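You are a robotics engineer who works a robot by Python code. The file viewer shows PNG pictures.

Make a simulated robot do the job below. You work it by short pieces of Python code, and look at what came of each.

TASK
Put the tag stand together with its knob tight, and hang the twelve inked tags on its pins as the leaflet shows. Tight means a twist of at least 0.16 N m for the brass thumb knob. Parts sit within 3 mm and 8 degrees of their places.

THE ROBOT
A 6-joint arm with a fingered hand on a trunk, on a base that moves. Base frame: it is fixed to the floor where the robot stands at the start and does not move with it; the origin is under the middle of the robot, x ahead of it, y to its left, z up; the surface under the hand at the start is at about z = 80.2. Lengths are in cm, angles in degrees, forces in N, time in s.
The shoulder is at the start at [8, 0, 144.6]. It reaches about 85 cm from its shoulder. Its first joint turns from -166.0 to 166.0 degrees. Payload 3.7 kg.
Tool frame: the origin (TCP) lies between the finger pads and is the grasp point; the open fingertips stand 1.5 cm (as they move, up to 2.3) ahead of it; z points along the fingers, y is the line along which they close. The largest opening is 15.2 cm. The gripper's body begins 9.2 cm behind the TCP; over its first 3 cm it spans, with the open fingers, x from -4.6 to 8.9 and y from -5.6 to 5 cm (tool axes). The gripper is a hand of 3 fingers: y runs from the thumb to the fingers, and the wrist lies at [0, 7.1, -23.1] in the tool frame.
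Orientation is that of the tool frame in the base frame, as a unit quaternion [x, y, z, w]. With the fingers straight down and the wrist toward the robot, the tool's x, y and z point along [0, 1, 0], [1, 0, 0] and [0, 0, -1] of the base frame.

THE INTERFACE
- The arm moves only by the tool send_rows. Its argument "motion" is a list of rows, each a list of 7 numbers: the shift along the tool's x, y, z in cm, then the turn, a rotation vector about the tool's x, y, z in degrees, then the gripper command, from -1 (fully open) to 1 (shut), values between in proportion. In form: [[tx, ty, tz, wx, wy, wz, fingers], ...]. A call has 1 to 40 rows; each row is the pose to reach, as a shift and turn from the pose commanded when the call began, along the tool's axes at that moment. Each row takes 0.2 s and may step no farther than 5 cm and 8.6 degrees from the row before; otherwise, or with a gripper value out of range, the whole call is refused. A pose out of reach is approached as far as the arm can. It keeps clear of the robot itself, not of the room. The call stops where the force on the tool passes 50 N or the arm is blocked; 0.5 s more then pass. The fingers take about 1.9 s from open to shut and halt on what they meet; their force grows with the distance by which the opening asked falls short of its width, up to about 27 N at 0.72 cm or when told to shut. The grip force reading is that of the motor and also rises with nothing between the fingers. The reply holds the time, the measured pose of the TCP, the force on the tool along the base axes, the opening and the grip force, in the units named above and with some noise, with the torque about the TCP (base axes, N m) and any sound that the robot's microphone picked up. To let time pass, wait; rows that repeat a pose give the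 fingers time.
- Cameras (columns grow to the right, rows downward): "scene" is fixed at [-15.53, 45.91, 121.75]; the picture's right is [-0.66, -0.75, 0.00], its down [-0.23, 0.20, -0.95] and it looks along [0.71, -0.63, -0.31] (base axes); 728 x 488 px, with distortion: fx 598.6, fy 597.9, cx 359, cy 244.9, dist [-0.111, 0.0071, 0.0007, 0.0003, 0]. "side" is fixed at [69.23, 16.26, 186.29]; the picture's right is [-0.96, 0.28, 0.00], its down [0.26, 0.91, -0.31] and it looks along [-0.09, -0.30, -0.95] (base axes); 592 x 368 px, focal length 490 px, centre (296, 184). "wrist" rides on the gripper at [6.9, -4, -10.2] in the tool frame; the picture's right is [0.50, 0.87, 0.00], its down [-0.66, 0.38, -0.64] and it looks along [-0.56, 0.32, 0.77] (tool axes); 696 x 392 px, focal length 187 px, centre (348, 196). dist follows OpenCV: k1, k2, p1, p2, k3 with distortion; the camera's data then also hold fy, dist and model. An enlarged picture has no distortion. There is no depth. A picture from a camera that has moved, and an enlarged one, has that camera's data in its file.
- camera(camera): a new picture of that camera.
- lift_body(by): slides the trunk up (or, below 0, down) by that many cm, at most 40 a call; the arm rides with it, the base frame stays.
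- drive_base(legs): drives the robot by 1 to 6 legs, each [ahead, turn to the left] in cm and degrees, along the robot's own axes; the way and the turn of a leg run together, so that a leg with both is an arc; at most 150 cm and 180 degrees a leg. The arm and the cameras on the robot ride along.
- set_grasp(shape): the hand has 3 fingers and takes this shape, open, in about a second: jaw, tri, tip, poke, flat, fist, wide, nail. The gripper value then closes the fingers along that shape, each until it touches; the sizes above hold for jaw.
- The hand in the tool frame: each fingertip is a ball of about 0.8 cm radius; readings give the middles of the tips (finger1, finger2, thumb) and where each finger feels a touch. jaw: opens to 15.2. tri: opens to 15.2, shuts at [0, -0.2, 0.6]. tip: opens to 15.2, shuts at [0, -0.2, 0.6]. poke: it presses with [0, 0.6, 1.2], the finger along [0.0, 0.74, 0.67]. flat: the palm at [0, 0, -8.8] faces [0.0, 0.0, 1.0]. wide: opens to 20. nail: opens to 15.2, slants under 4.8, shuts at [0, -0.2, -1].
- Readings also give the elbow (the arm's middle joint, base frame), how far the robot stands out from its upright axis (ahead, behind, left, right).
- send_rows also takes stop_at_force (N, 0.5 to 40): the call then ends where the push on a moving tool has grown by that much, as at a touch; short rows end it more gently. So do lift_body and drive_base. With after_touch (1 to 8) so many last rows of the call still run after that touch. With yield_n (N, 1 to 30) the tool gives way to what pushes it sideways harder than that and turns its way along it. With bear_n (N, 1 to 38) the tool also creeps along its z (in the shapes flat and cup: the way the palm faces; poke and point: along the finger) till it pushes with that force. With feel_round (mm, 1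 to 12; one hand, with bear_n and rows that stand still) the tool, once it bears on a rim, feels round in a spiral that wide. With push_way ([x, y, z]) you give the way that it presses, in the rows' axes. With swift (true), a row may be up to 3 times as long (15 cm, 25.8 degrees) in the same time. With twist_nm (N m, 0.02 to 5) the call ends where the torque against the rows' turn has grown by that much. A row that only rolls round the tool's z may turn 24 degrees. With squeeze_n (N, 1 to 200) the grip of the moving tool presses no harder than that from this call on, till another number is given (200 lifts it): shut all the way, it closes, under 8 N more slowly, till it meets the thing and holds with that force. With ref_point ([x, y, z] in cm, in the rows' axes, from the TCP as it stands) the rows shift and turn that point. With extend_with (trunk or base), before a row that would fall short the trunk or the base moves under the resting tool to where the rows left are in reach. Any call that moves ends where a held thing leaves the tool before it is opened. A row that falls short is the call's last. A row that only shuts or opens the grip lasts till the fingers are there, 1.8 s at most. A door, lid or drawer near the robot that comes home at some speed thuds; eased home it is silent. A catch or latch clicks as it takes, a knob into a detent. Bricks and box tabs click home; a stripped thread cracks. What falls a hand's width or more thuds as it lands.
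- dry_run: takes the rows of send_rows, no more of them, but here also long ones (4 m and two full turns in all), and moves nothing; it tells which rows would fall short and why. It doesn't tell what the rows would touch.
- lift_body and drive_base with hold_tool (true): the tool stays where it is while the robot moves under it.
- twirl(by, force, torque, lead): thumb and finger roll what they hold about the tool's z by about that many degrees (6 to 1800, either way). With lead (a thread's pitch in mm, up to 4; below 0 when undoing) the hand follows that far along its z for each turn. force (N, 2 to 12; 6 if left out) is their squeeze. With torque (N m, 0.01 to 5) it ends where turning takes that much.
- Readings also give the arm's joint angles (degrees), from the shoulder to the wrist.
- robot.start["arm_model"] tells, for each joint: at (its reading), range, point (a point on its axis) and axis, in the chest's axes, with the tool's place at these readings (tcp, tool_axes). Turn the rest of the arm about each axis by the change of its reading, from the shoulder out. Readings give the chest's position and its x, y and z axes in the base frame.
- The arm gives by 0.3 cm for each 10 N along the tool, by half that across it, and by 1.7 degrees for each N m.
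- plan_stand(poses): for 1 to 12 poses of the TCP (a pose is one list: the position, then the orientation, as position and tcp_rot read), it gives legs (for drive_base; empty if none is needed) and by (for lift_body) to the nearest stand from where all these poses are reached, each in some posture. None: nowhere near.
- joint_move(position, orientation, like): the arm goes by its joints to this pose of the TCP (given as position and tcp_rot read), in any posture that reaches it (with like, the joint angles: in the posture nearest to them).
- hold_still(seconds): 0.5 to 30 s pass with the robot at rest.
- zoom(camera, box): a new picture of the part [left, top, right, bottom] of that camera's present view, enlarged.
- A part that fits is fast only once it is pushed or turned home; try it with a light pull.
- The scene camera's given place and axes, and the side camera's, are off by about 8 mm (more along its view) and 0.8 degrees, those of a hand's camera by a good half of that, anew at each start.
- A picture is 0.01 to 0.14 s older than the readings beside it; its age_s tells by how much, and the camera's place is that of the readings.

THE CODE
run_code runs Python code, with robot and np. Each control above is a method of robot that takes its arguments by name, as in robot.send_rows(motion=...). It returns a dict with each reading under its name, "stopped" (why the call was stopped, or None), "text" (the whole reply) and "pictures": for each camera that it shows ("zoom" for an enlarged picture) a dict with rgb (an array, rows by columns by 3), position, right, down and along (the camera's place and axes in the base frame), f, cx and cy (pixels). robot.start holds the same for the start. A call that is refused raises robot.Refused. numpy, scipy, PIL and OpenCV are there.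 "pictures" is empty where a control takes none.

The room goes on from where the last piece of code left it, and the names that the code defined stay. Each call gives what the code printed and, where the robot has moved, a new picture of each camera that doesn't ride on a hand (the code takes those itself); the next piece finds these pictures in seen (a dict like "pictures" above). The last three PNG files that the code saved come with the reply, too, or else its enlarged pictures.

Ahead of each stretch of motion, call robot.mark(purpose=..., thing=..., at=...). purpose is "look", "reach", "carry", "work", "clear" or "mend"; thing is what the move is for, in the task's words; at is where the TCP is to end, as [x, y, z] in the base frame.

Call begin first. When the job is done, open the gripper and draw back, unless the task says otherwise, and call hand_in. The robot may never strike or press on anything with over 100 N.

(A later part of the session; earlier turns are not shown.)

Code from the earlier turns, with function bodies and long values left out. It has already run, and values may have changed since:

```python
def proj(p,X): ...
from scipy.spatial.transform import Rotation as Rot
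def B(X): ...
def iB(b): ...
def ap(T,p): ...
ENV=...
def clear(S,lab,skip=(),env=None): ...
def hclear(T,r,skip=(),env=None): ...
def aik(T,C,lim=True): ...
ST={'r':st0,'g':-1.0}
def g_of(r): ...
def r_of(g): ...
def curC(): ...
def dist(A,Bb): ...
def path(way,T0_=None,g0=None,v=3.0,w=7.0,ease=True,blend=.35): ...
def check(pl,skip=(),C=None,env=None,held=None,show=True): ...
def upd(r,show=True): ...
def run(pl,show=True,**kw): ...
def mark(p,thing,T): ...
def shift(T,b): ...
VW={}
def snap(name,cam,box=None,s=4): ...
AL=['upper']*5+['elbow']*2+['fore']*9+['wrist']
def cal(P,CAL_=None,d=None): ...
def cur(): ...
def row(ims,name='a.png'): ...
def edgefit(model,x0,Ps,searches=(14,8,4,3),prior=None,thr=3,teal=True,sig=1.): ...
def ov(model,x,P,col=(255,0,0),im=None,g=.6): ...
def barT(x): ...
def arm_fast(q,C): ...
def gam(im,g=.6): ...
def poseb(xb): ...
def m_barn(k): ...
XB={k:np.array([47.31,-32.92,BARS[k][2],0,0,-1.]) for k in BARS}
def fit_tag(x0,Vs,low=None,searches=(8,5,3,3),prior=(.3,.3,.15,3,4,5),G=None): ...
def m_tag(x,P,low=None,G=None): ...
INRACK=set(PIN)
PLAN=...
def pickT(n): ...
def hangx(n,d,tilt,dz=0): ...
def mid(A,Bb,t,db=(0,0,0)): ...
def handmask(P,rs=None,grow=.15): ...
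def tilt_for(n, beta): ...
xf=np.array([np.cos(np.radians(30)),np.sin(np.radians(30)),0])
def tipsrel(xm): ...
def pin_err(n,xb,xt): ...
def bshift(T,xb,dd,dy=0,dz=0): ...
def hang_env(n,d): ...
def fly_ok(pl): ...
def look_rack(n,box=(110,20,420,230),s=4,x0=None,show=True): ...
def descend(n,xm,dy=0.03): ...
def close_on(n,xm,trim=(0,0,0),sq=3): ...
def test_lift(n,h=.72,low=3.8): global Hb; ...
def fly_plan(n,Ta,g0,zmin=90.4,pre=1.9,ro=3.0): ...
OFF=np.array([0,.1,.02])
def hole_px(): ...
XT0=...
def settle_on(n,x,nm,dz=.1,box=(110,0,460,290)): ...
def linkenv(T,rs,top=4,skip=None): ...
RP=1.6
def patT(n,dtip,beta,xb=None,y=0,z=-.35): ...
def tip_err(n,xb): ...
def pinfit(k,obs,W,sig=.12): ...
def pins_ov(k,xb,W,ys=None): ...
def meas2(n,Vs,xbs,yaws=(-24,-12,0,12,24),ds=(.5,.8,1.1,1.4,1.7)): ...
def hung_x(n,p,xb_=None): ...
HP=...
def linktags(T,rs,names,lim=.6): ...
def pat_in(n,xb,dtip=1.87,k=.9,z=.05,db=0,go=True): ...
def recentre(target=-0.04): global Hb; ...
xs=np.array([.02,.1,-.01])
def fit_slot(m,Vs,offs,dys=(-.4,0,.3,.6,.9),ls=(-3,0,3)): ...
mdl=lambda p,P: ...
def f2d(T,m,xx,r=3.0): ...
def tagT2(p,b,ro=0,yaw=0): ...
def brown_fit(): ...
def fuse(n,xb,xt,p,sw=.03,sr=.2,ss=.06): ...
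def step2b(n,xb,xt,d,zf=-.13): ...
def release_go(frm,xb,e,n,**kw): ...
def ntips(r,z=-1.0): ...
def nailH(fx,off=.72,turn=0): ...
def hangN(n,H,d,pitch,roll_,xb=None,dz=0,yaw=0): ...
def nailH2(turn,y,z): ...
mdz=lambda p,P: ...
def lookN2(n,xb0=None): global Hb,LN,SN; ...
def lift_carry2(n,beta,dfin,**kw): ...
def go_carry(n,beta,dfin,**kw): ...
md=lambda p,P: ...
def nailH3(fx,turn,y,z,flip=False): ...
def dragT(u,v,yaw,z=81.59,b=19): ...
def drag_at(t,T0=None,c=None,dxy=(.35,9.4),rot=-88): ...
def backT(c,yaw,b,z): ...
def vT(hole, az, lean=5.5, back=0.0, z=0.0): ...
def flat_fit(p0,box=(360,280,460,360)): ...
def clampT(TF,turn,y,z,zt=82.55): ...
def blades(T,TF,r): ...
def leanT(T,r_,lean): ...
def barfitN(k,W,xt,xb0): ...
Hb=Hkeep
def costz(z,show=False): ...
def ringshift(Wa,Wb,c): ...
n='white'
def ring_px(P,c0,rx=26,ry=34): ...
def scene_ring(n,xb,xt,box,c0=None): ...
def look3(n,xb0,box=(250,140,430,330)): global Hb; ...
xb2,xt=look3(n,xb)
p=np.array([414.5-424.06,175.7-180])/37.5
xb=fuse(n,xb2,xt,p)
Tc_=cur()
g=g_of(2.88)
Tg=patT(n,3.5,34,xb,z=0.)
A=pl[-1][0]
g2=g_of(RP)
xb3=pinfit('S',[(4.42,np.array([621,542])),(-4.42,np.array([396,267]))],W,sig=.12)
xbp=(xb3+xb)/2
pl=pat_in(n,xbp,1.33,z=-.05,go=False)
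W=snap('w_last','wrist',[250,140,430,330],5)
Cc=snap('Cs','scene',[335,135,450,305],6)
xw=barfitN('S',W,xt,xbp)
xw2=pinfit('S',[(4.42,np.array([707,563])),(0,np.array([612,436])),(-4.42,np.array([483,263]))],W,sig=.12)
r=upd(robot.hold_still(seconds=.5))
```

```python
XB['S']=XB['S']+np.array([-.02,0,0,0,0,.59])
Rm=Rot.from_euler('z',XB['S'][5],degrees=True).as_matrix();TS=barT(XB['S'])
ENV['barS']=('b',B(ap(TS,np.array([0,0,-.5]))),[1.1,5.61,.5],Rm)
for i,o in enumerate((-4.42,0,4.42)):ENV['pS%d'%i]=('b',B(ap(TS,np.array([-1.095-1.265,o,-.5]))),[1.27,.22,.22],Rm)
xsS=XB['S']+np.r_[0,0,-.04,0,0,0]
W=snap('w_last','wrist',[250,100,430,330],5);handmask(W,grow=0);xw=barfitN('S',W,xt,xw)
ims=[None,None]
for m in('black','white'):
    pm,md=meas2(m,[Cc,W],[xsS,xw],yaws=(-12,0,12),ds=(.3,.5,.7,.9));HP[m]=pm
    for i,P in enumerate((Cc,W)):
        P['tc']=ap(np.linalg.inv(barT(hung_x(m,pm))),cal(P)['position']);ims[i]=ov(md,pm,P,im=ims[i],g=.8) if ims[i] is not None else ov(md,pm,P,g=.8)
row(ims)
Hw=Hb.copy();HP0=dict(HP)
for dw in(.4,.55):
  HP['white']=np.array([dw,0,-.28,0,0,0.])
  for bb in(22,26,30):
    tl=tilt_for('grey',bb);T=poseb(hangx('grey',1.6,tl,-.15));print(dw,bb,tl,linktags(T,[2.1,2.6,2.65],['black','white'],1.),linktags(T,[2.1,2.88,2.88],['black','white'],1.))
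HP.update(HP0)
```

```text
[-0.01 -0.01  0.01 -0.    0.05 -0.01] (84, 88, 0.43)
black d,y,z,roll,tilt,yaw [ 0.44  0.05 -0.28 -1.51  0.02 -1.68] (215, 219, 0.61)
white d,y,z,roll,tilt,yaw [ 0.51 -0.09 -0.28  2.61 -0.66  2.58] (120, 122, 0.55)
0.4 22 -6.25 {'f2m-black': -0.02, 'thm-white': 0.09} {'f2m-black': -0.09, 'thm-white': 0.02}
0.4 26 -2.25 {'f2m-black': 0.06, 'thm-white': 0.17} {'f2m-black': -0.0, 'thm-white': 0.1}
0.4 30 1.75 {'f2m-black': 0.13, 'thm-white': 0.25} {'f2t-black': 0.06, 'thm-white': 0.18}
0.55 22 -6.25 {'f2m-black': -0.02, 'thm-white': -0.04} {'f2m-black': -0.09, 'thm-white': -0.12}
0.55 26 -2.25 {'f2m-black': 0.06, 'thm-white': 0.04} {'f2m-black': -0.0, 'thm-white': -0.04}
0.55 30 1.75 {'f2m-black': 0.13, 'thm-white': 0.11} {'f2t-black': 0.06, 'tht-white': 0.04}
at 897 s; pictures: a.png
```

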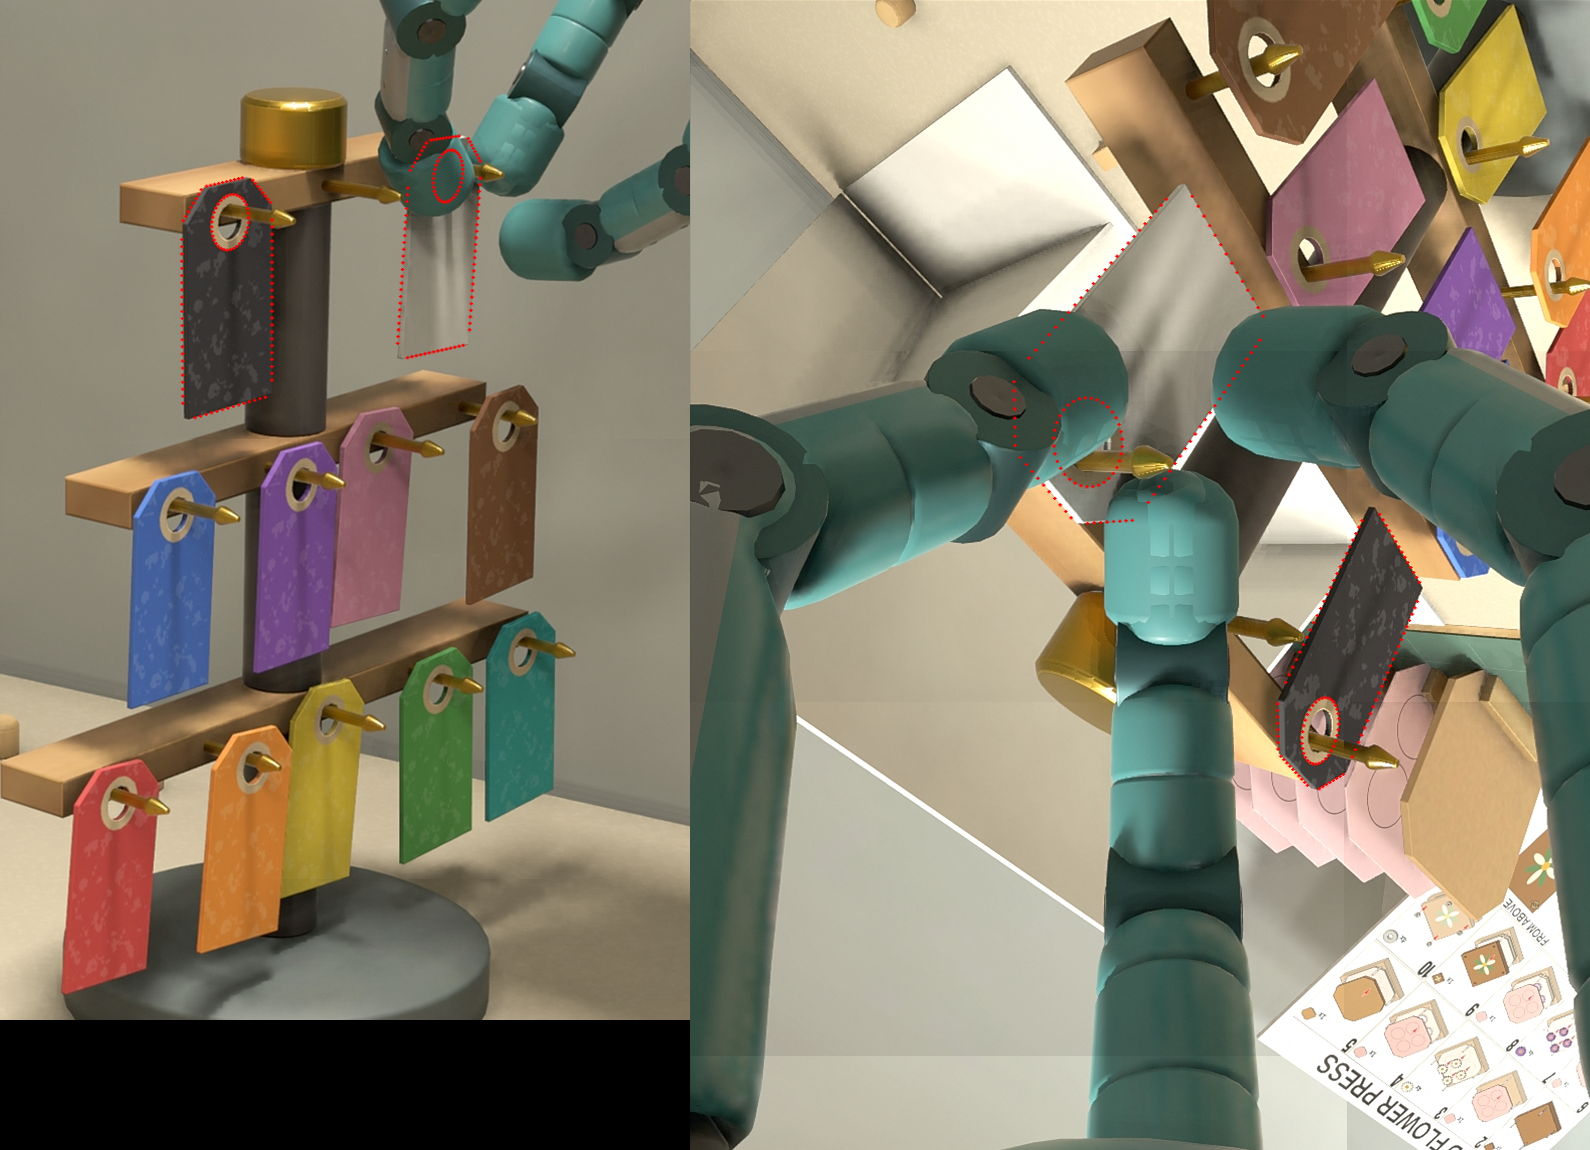

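```python
C=curC();hang_env('black',.44);hang_env('white',.4);HP['white']=np.array([.4,-.05,-.28,0,0,0.])
PT=-xf*1.63+np.array([0,0,.6])
for b in(20,24,27,30):
    PLAN['grey']=(b,-.12,0,32,1.62);Tp=shift(pickT('grey'),OFF);q=aik(Tp,C)
    print(b,q.round(),linkenv(Tp,[3.]*3,4,skip=('grey',)),[linkenv(shift(Tp,[0,0,h]),[3.]*3,1,skip=('grey',))[0] for h in(1.9,3.5,5,7)],hclear(Tp,3.,('grey',))[:3],clear(arm_fast(q,C)[0],AL)[:1])
for bb in(30,33,36):
    tl=tilt_for('grey',bb);T=poseb(hangx('grey',1.62,tl,-.12));print(bb,tl,aik(T,C).round(),linktags(T,[2.1,2.86,2.86],['black','white'],1.),linkenv(T,[2.1,2.6,2.6],3),linkenv(T,[2.86,2.86,2.86],4))
```

```text
20 [   2.   16.   71.  -43.  -52. -100.] [(0.85, 'barL', 'thp'), (1.36, 'hpurple', 'f1t'), (2.16, 'red', 'thp'), (2.34, 'pM3', 'cam')] [(1.69, 'barL', 'thm'), (1.81, 'pM3', 'cam'), (2.45, 'pM3', 'cam'), (2.98, 'barM', 'thp')] [(0.84, 'hpurple', 'f19'), (0.88, 'barL', 'th4'), (1.92, 'table', 'f19')] [(14.11, 'black', 'wrist')]
24 [  2.  13.  73. -45. -48. -95.] [(0.71, 'barL', 'thp'), (1.15, 'hpurple', 'f1t'), (1.8, 'red', 'thp'), (2.07, 'table', 'f1t')] [(1.58, 'barL', 'thm'), (2.21, 'pM3', 'cam'), (2.55, 'pM3', 'cam'), (2.86, 'barM', 'thp')] [(0.61, 'hpurple', 'f19'), (0.75, 'barL', 'th4'), (1.61, 'table', 'f19')] [(14.55, 'blue', 'wrist')]
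27 [  2.  12.  73. -48. -46. -91.] [(0.63, 'barL', 'thp'), (0.97, 'hpurple', 'f1t'), (1.54, 'red', 'thp'), (1.86, 'table', 'f1t')] [(1.51, 'barL', 'thm'), (2.21, 'barL', 'thm'), (2.72, 'pM3', 'cam'), (2.79, 'barM', 'thp')] [(0.48, 'hpurple', 'f19'), (0.68, 'barL', 'th4'), (1.39, 'table', 'f19')] [(14.79, 'pM3', 'wrist')]
30 [  2.  10.  73. -51. -43. -87.] [(0.59, 'barL', 'thp'), (0.76, 'hpurple', 'f1t'), (1.3, 'red', 'thp'), (1.65, 'table', 'f1t')] [(1.46, 'barL', 'thm'), (2.17, 'barL', 'thm'), (2.85, 'barL', 'thm'), (2.74, 'barM', 'thp')] [(0.41, 'hpurple', 'f19'), (0.63, 'barL', 'th4'), (1.17, 'table', 'f19')] [(14.95, 'pM3', 'wrist')]
30 1.75 [  26.   11.  113.  -20.  -67. -131.] {'f2t-black': 0.09, 'thm-white': 0.22} [(-0.05, 'pS2', 'f2m'), (0.21, 'pS0', 'thm'), (0.75, 'barS', 'f2t')] [(-0.11, 'pS2', 'f2t'), (0.15, 'pS0', 'thm'), (0.65, 'barS', 'f2t'), (1.32, 'pS1', 'tht')]
33 4.75 [  27.    9.  113.  -20.  -63. -129.] {'f2t-black': 0.07, 'tht-white': 0.23} [(-0.05, 'pS2', 'f2m'), (0.2, 'pS0', 'thm'), (0.74, 'barS', 'f2t')] [(-0.11, 'pS2', 'f2t'), (0.14, 'pS0', 'thm'), (0.62, 'barS', 'f2t'), (1.32, 'pS1', 'tht')]
36 7.75 [  27.    7.  114.  -20.  -59. -127.] {'f2t-black': 0.05, 'tht-white': 0.24} [(-0.06, 'pS2', 'f2m'), (0.2, 'pS0', 'thm'), (0.71, 'barS', 'f2t')] [(-0.11, 'pS2', 'f2t'), (0.14, 'pS0', 'thm'), (0.6, 'barS', 'f2t'), (1.32, 'pS1', 'tht')]
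at 897 s; pictures: none, as the robot has not moved
```

```python
PLAN['grey']=(25,-.05,0,30,1.62);n='grey'
Tc_=cur();xbw=xw;e=tip_err('white',xbw);y=-e[1]*.5
pl0=[(bshift(Tc_,xbw,-.15,0,-.05),ST['g'])]*2
pl=[(bshift(Tc_,xbw,d_,y*np.clip(d_/.5,0,1),z_),ST['g']) for d_,z_ in((.05,-.05),(.5,0),(1.2,0),(2.1,.1))]
Tp,p2=fly_plan(n,pl[-1][0],ST['g']);pl+=p2
o,bad=check(pl[4:],skip=tuple(INRACK));w=fly_ok(pl)
print([linkenv(T,[r_of(g)]*3,1,skip=tuple(INRACK)+('white',))[0][:2] for T,g in pl]);print([B(T[:3,3]).round(1) for T,g in pl[3::2]])
if w>.2 and not bad and o[0][0]>.6:
    r=run(pl0,stop_at_force=2.8);mark('reach',n+' tag',Tp);r=run(pl)
    x,xm=look_rack(n,box=(110,20,460,290))
    Cc=snap('Cs','scene',[345,135,445,215],6);row([gam(Cc['rgb'],.8)],'b.png')
```

```text
rows 13 unreach [] clear [(0.59, 'blue', 'th', 8), (0.92, 'pS0', 'th', 0), (0.93, 'red', 'th', 8), (1.04, 'pM3', 'th', 7), (1.24, 'barM', 'th', 8)]
  qmin [   2.   -1.   78.  -43.  -63. -137.] qmax [ 35.  12. 118. -11. -51. -98.] maxstep [4. 4. 8. 4. 2. 4.]
rack clearance (0.85, 15)
[(0.27, 'pS0'), (0.31, 'pS0'), (0.32, 'pS0'), (0.74, 'pS0'), (1.21, 'pS0'), (1.58, 'pS0'), (1.85, 'pS2'), (2.01, 'pS1'), (2.02, 'pM3'), (1.49, 'pM3'), (1.47, 'pM3'), (0.89, 'pM3'), (0.48, 'blue'), (1.4, 'red'), (1.54, 'barL'), (1.59, 'barL'), (1.59, 'barL')]
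[array([ 40.1, -36.3, 104.3]), array([ 39.2, -32.6, 102.9]), array([ 39.7, -27.8,  99.6]), array([ 40.2, -23. ,  96.2]), array([ 42.2, -19.2,  92.8]), array([ 46.5, -17. ,  89.6]), array([ 48.5, -16.1,  87.4])]
at 897 s; pictures: none, as the robot has not moved
```

```python
pl=pl[:4];A=pl[-1][0];Tpre=shift(Tp,[0,0,1.9])
def wp(t,p_):
    T=mid(A,Tpre,t);T[:3,3]=iB(np.array(p_,float));return T
way=[(wp(.05,[38.7,-34.3,103.9]),ST['g']),(wp(.55,[40.6,-19.5,96.6]),ST['g']),(wp(.9,[45.0,-14.9,91.8]),g_of(2.4)),(wp(1,[48.2,-15.7,89.0]),g_of(3.0)),(Tpre,g_of(3.0))]
p2=path(way,T0_=A,v=3.0,w=7);p2+=[p2[-1]];pl+=p2
o,bad=check(pl[4:],skip=tuple(INRACK));w=fly_ok(pl)
cl=[linkenv(T,[r_of(g)]*3,1,skip=tuple(INRACK)+('white',))[0][:2] for T,g in pl];print(cl)
if w>.2 and not bad and o[0][0]>.8:
    r=run(pl0,stop_at_force=2.8);mark('reach',n+' tag',Tp);r=run(pl)
    x,xm=look_rack(n,box=(110,20,460,290))
    Cc=snap('Cs','scene',[345,135,445,215],6);row([gam(Cc['rgb'],.8)],'b.png')
```

```text
rows 14 unreach [] clear [(0.93, 'pS0', 'th', 0), (1.38, 'pS1', 'f2', 0), (1.51, 'barL', 'th', 12), (1.77, 'pM3', 'th', 5), (1.97, 'pS1', 'th', 2)]
  qmin [   0.   -1.   78.  -43.  -63. -137.] qmax [ 35.  12. 118. -11. -51. -98.] maxstep [5. 4. 8. 4. 4. 5.]
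rack clearance (0.85, 16)
[(0.27, 'pS0'), (0.31, 'pS0'), (0.32, 'pS0'), (0.74, 'pS0'), (1.21, 'pS0'), (1.85, 'pS0'), (1.92, 'pS1'), (2.08, 'pS1'), (2.45, 'pS2'), (2.23, 'pM3'), (2.44, 'pM3'), (2.93, 'pM3'), (2.51, 'blue'), (3.15, 'blue'), (3.03, 'red'), (2.15, 'barL'), (1.59, 'barL'), (1.59, 'barL')]
t 897.5 B [ 42.2  -36.63 104.21] F [0.18 0.26 0.  ] open 1.58 gf 0.1 q [34.1, 13.2, 0.0, 109.5, -12.0, -61.0, -135.9] zc 142.68 ["joints allow a turn about the tool's z of: [80.0, -20.0]", 'stops so far: 1']
t 901.4 B [ 48.6  -16.17  87.54] F [-0.27 -0.24  0.6 ] open 4.37 gf 0.1 q [2.0, 12.6, 0.0, 78.0, -42.8, -50.8, -98.3] zc 142.68 ["joints allow a turn about the tool's z of: [300.0, -40.0]", 'stops so far: 1']
['grey'] [0.06 0.11 0.01] (101, 101, 0.37) grey [-0.    0.    0.    0.07 -0.33 -0.  ] (110, 110, 0.39)
at 901 s; pictures: scene, side, a.png, b.png
```

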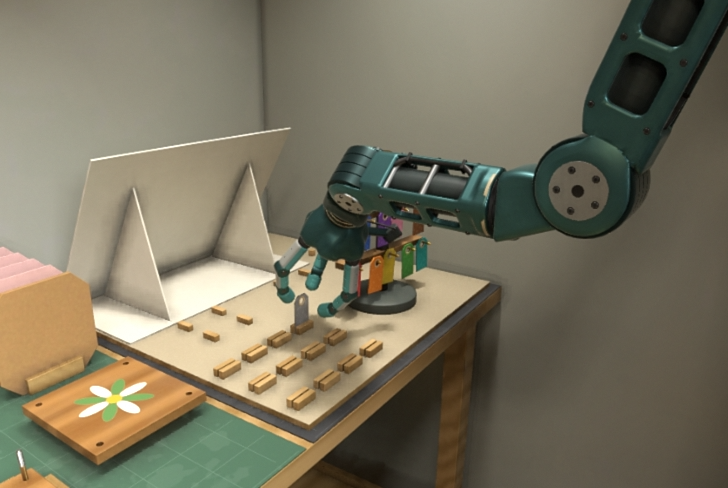

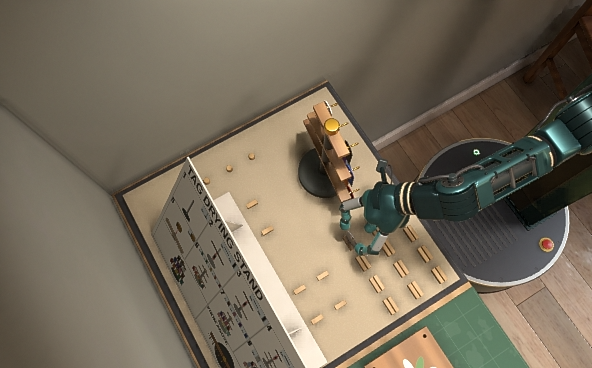

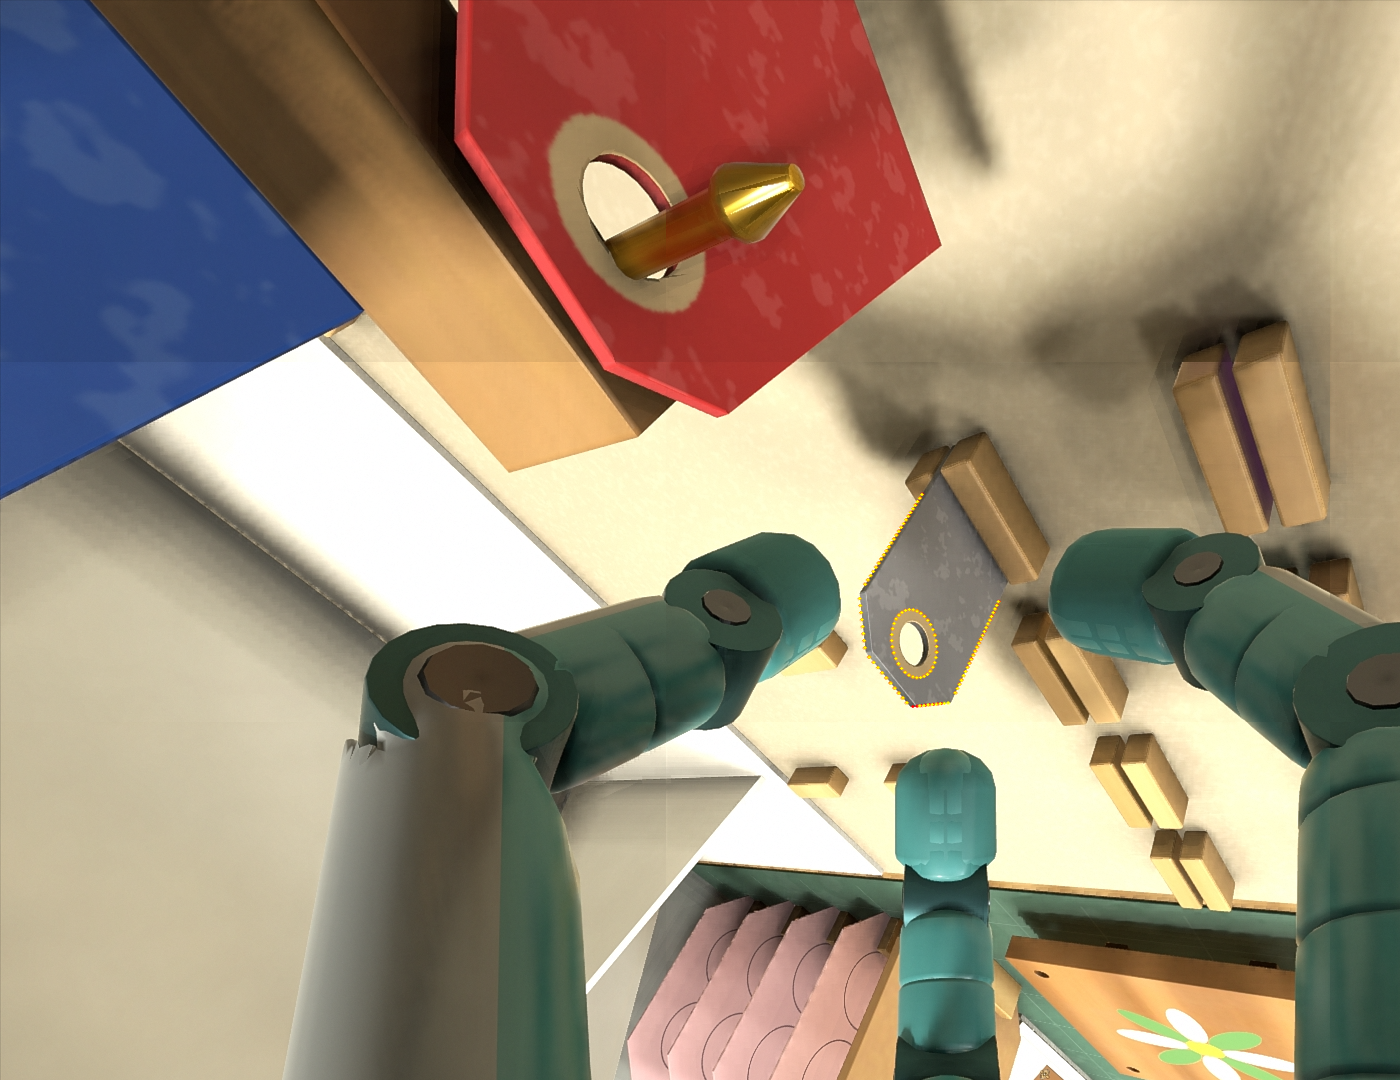

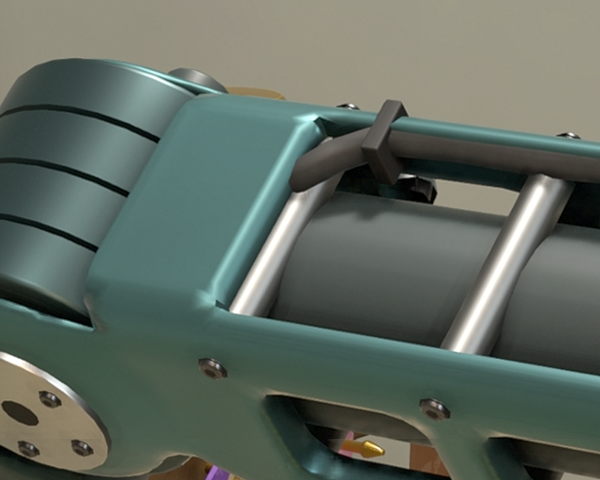

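```python
r=descend(n,xm,dy=0.)
if r and not r['stopped']:
    x,xm,tr=settle_on(n,x,[n],dz=-.03)
    print(tipsrel(xm),-(np.linalg.inv(cur())@barT(xm))[:3,3]@xf)
    Cc=snap('Cw','scene',[265,270,375,350],6);W2=VW['w_held'];row([gam(W2['rgb'],1.),Cc['rgb']],'a.png')
```

```text
rows 8 unreach [] clear [(0.68, 'hpurple', 'f1', 6), (0.77, 'barL', 'th', 6), (1.64, 'table', 'f1', 6), (2.11, 'red', 'th', 3), (11.7, 'column', 'arm', 0)]
  qmin [  2.  12.  73. -46. -50. -98.] qmax [  2.  13.  78. -43. -48. -94.] maxstep [0. 0. 1. 1. 1. 1.]
t 903.2 B [ 48.6  -16.03  85.47] F [-0.04  0.22 -0.1 ] open 4.37 gf 0.1 q [1.8, 13.1, 0.0, 72.7, -46.1, -46.9, -93.9] zc 142.68 ["joints allow a turn about the tool's z of: [300.0, -30.0]", 'stops so far: 1']
None
['grey']
[0.14 0.13 0.02] (89, 92, 0.41) tag [-0.   -0.    0.    0.   -0.02 -0.02] (95, 98, 0.42)
to trim [-0.04  0.04  0.05]
hole px [226.44 470.91]
[[-4.16 -0.13 -2.07]
 [-0.16  2.53 -0.16]
 [-0.04 -2.71 -0.14]] 1.6246233755659119
at 903 s; pictures: scene, side, b.png, a.png
```

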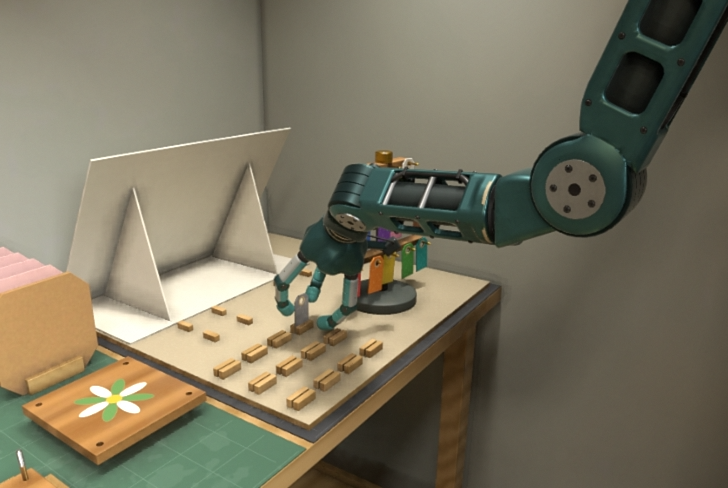

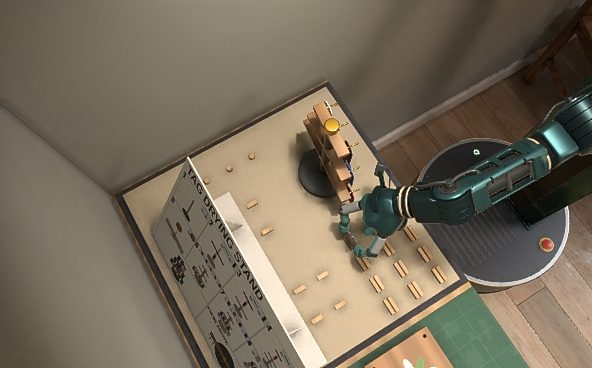

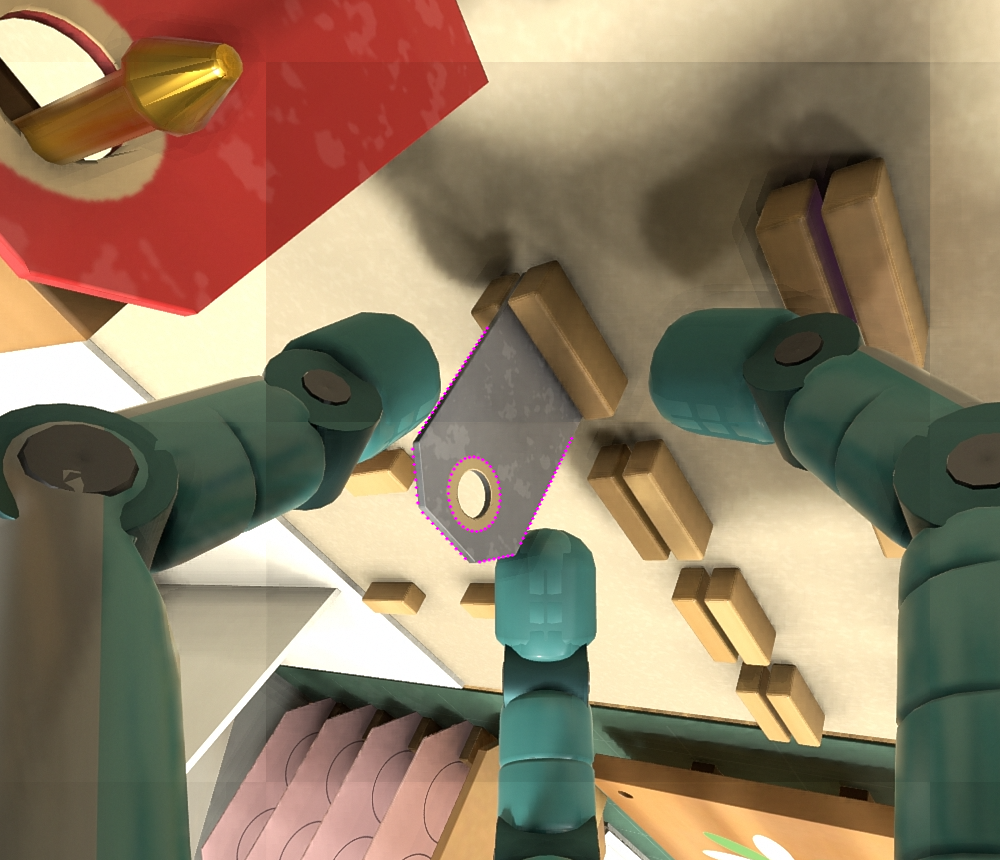

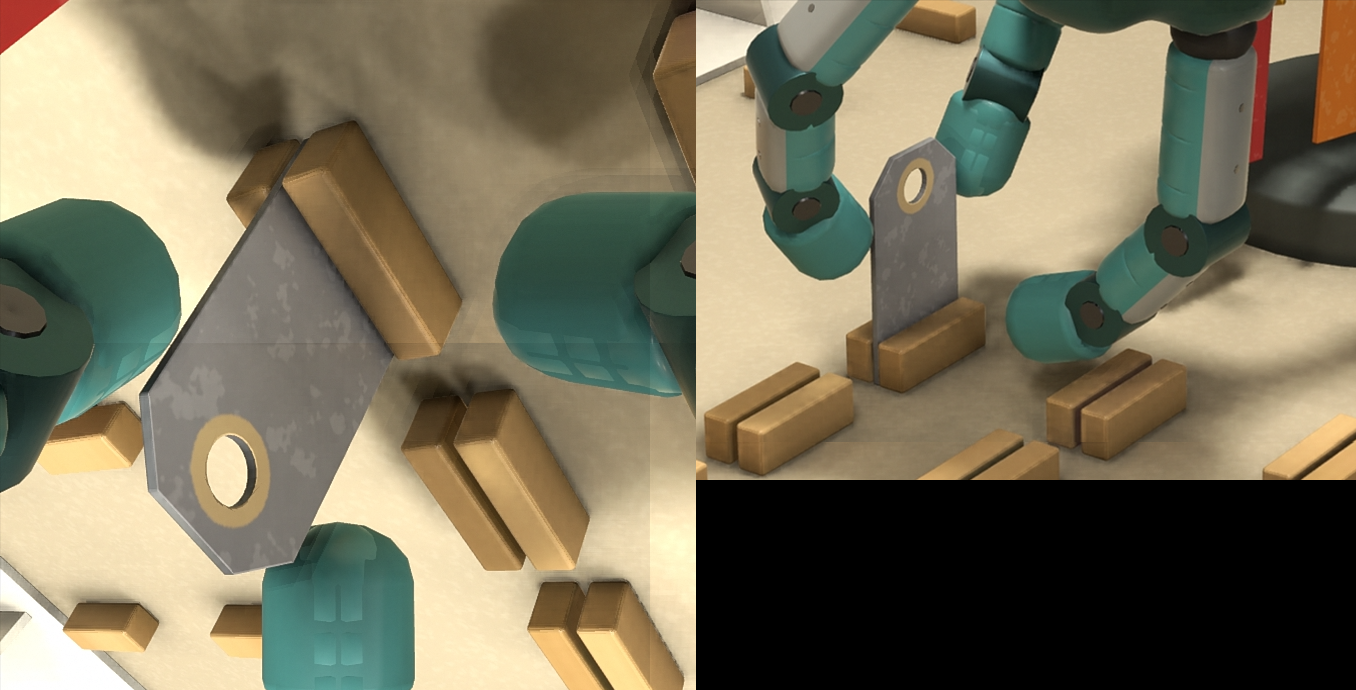

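```python
xt=close_on(n,xm,trim=(-.02,.04,-.02))
if xt is not None:
    recentre();print(hole_px(),'depth',-Hb[:3,3]@xf,Hb[:3,3])
```

```text
t 904.4 az 118.0 B [ 48.6  -16.05  85.46] F [ 0.49  0.28 -0.6 ] M [-0.02, 0.02, -0.02] gf 2.7 r [2.12 2.63 2.49] None []
[None, [-1.85, 0.85, 0.49], [-0.31, -1.94, 0.56]] [[1.84, 1.05, 0.52], [-2.29, 1.3, 0.6], [-0.01, -2.49, 0.61]]
touch depth 1.1771469970012116 1.238467875173176 before 1.6246233755659119
hole [-1.26 -0.58  0.27] depth -1.3759141917101887 [ 50.   -15.83  85.86  -0.45  -4.49  -0.16] (70, 73, 0.4)
[[-3.18 -0.16 -1.47]
 [ 0.06  2.15 -0.3 ]
 [ 0.03 -2.28 -0.38]] [None, [-0.12, 1.53, -0.26], [-0.01, -1.65, -0.33]]
slide -0.04713445220776178
[245.96 480.79] depth 1.3608753042851651 [-1.23 -0.59  0.24]
at 904 s; pictures: scene, side, a.png
```

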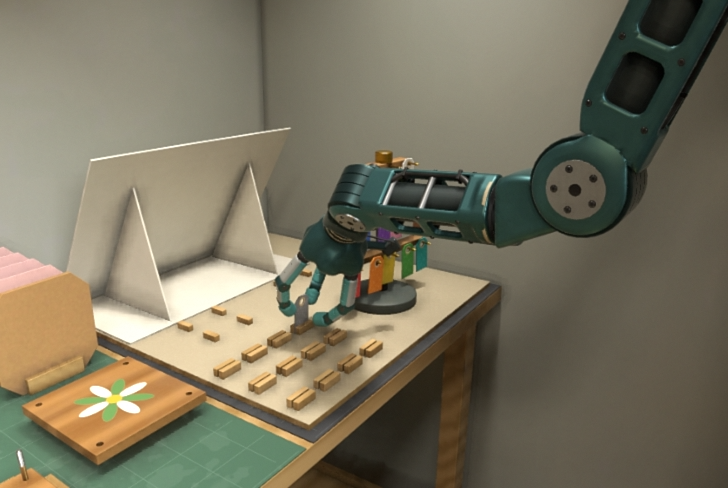

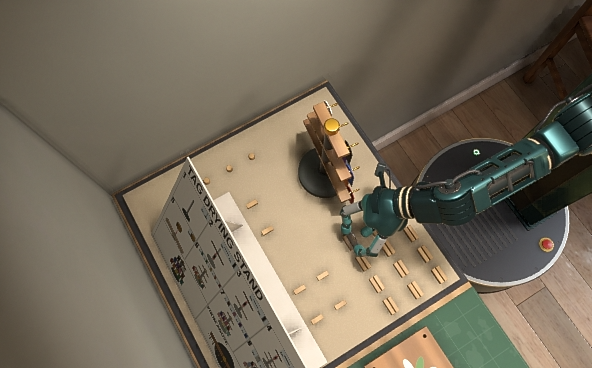

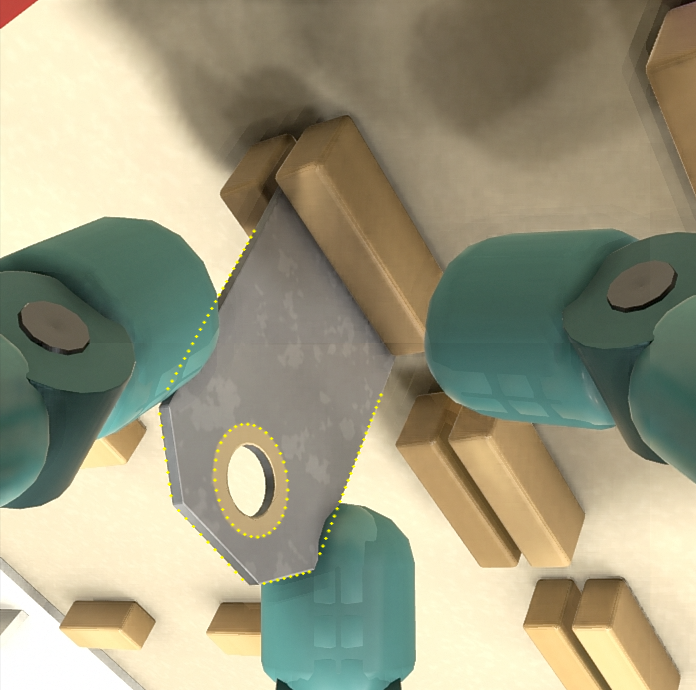

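```python
Tc_=cur();mark('mend','grey tag',shift(Tc_,[-.22,.1,0]))
r=run([(Tc_,g_of(3.0)),(Tc_,g_of(3.0)),(shift(Tc_,[-.22,.12,0]),g_of(3.0)),(shift(Tc_,[-.22,.12,0]),g_of(3.0))]);print(r['fingertips'],r.get('touch'))
Cc=snap('Cw','scene',[265,270,375,350],6);W=snap('w_rack','wrist',[290,120,406,235],6);handmask(W,grow=.0)
def slotx(m,p):return np.r_[XT0[m][0]-.012*p[1]+4.8*np.radians(p[1]),XT0[m][1]+p[0],85.68,0,p[1],p[2]]
xg=fit_slot(n,[Cc],[xs],dys=(0,.2,.4),ls=(-4,-2,0));print(xg)
xm,i2=fit_tag(xg+np.r_[x,0,0,0],[W],low=3.3,prior=(.15,.1,.05,1,3,1),searches=(10,6,3));print(xm,i2,tipsrel(xm),'depth',-(np.linalg.inv(cur())@barT(xm))[:3,3]@xf,proj(cal(W),iB(xm[:3])))
row([ov(lambda x,P:m_tag(x,P,3.3),xm,W,g=1.),ov(lambda x,P:m_tag(x,P,3.3),xg+np.r_[xs,0,0,0],Cc,g=1.)])
```

```text
t 906.0 B [ 48.4  -15.83  85.41] F [ 0.32  0.02 -0.4 ] open 4.37 gf 0.1 q [1.5, 12.6, 0.0, 73.3, -46.2, -47.2, -93.8] zc 142.68 ["joints allow a turn about the tool's z of: [300.0, -30.0]", 'stops so far: 1']
[[2.46, 1.5, 0.55], [-2.57, 1.5, 0.59], [0.06, -3.02, 0.45]] None
grey [(array([ 0.11, -3.47,  0.4 ]), (99, 100, 0.44)), (array([ 0.11, -3.45,  0.41]), (99, 102, 0.44))]
[ 50.02 -16.07  85.68   0.    -3.47   0.4 ]
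[ 50.05 -15.87  85.64   0.17  -3.43  -0.09] (84, 88, 0.42) [[-4.13  0.1  -1.75]
 [-0.09  2.65 -0.17]
 [-0.11 -2.58 -0.04]] depth 1.5985579599096342 [223.46 467.75]
at 906 s; pictures: scene, side, a.png
```

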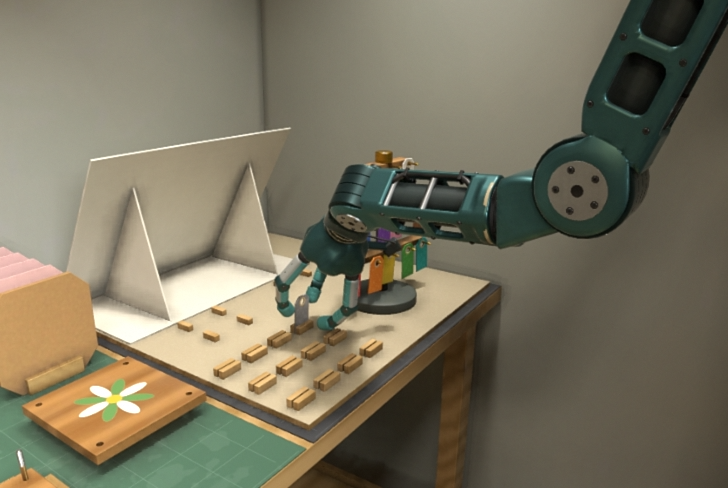

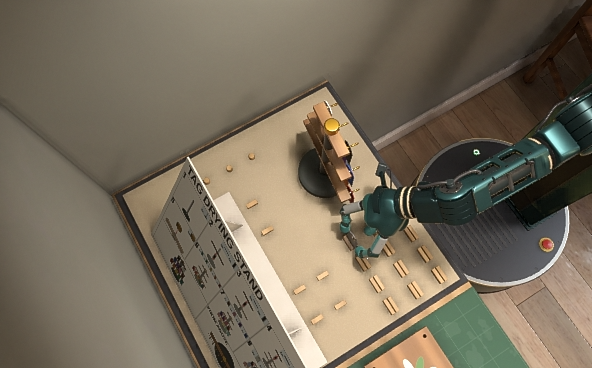

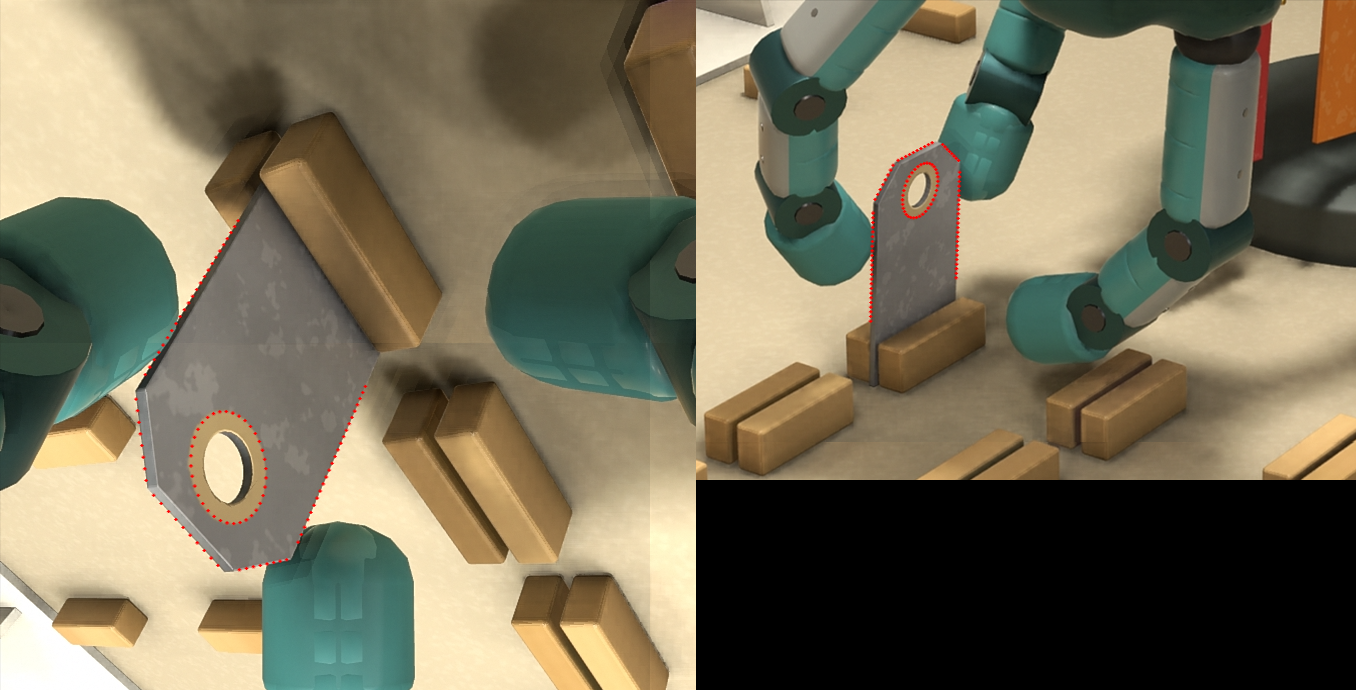

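```python
xt=close_on(n,xm,trim=(.05,-.06,-.12))
if xt is not None:
    recentre();print(hole_px(),'depth',-Hb[:3,3]@xf,Hb[:3,3])
```

```text
t 907.1 az 118.0 B [ 48.56 -16.03  85.34] F [ 1.85  0.33 -0.2 ] M [-0.01, 0.03, 0.0] gf 2.7 r [2.21 2.54 2.63] None []
[None, [-2.1, 0.81, 0.66], [-0.28, -1.97, 0.64]] [[1.9, 1.12, 0.41], [-2.19, 1.29, 0.59], [0.03, -2.63, 0.58]]
touch depth 1.4136533479473212 1.2274871130596428 before 1.5985579599096342
hole [-1.48 -0.68  0.29] depth -1.6279808526399147 [ 50.05 -15.78  85.64  -0.56  -4.     0.07] (69, 71, 0.37)
[[-3.53 -0.13 -1.5 ]
 [-0.25  2.07 -0.39]
 [-0.2  -2.44 -0.41]] [None, [-0.07, 1.61, -0.4], [-0.24, -1.71, -0.49]]
slide -0.27476411178948085
[230.03 488.38] depth 1.5371892264179656 [-1.35 -0.74  0.13]
at 907 s; pictures: scene, side, a.png
```

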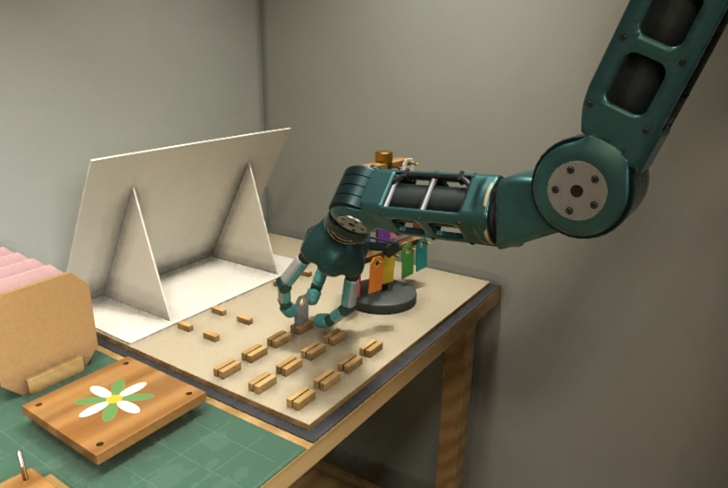

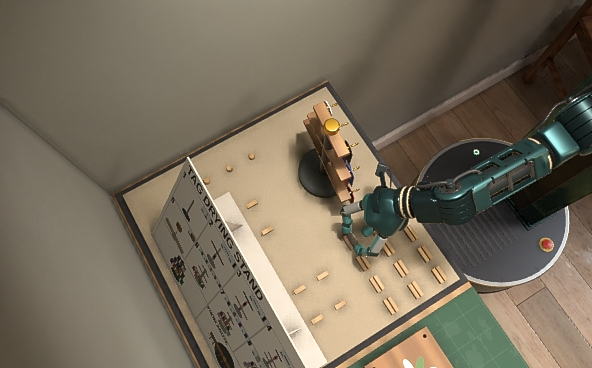

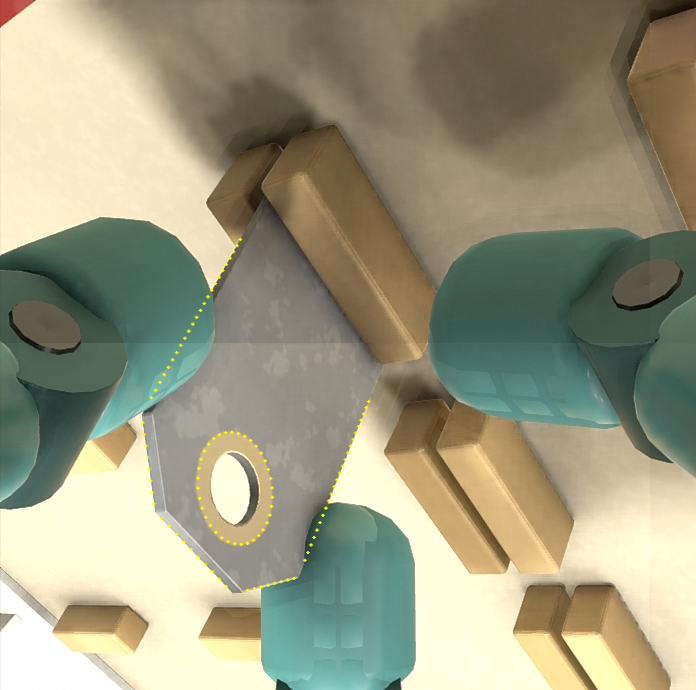

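```python
mark('carry',n+' tag',poseb(hangx(n,1.62,2)));p0=hole_px();W0=VW['w_held']
if test_lift(n):
    recentre();p1=hole_px();W1=VW['w_held'];print('hole px',p0,p1,'depth',-Hb[:3,3]@xf,ringshift(W0,W1,p0))
    r=upd(robot.hold_still(seconds=2.));W2=snap('w_held2','wrist',[290,120,406,235],6);print('creep px',ringshift(W1,W2,p1),r.get('touch'),r['fingertips'])
```

```text
t 908.1 az 118.0 B [ 48.54 -15.95  86.05] F [ 0.09 -0.44  0.9 ] M [0.01, 0.01, 0.0] gf 3.1 r [2.09 2.54 2.63] None []
[None, [-2.04, 0.81, 0.62], [-0.27, -1.96, 0.58]] [[1.77, 1.11, 0.4], [-2.19, 1.29, 0.59], [0.03, -2.63, 0.58]]
touch depth 1.3616918237202549 1.2138268590217984 apart 3.2874610263849515
hole [-1.35 -0.71  0.16] depth 1.5255309813587417 was 1.5371892264179656 [ 49.81 -15.8   86.4    0.41  -4.51  -0.32] (74, 75, 0.39)
[[-3.29 -0.03 -1.5 ]
 [-0.13  2.15 -0.51]
 [-0.04 -2.35 -0.46]] [None, [-0.01, 1.66, -0.5], [-0.12, -1.62, -0.49]]
slide -0.11544623540906537
hole px [230.03 488.38] [232.02 487.67] depth 1.4875395624320968 [ 2.56 -0.94]
t 910.2 B [ 48.54 -15.95  86.05] F [-0.35  0.61  0.8 ] open 3.59 gf 2.7 q [1.7, 12.5, 0.0, 74.7, -45.3, -48.0, -95.1] zc 142.68 ['mean force: [0.01, -0.15, -0.13]', 'touch: [-, [-2.02, 0.83, 0.58], [-0.3, -2.06, 0.57]]', 'stops so far: 1']
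creep px [-0.35 -0.07] [None, [-2.02, 0.83, 0.58], [-0.3, -2.06, 0.57]] [[1.77, 1.11, 0.4], [-2.19, 1.29, 0.59], [0.03, -2.63, 0.58]]
at 910 s; pictures: scene, side, a.png
```

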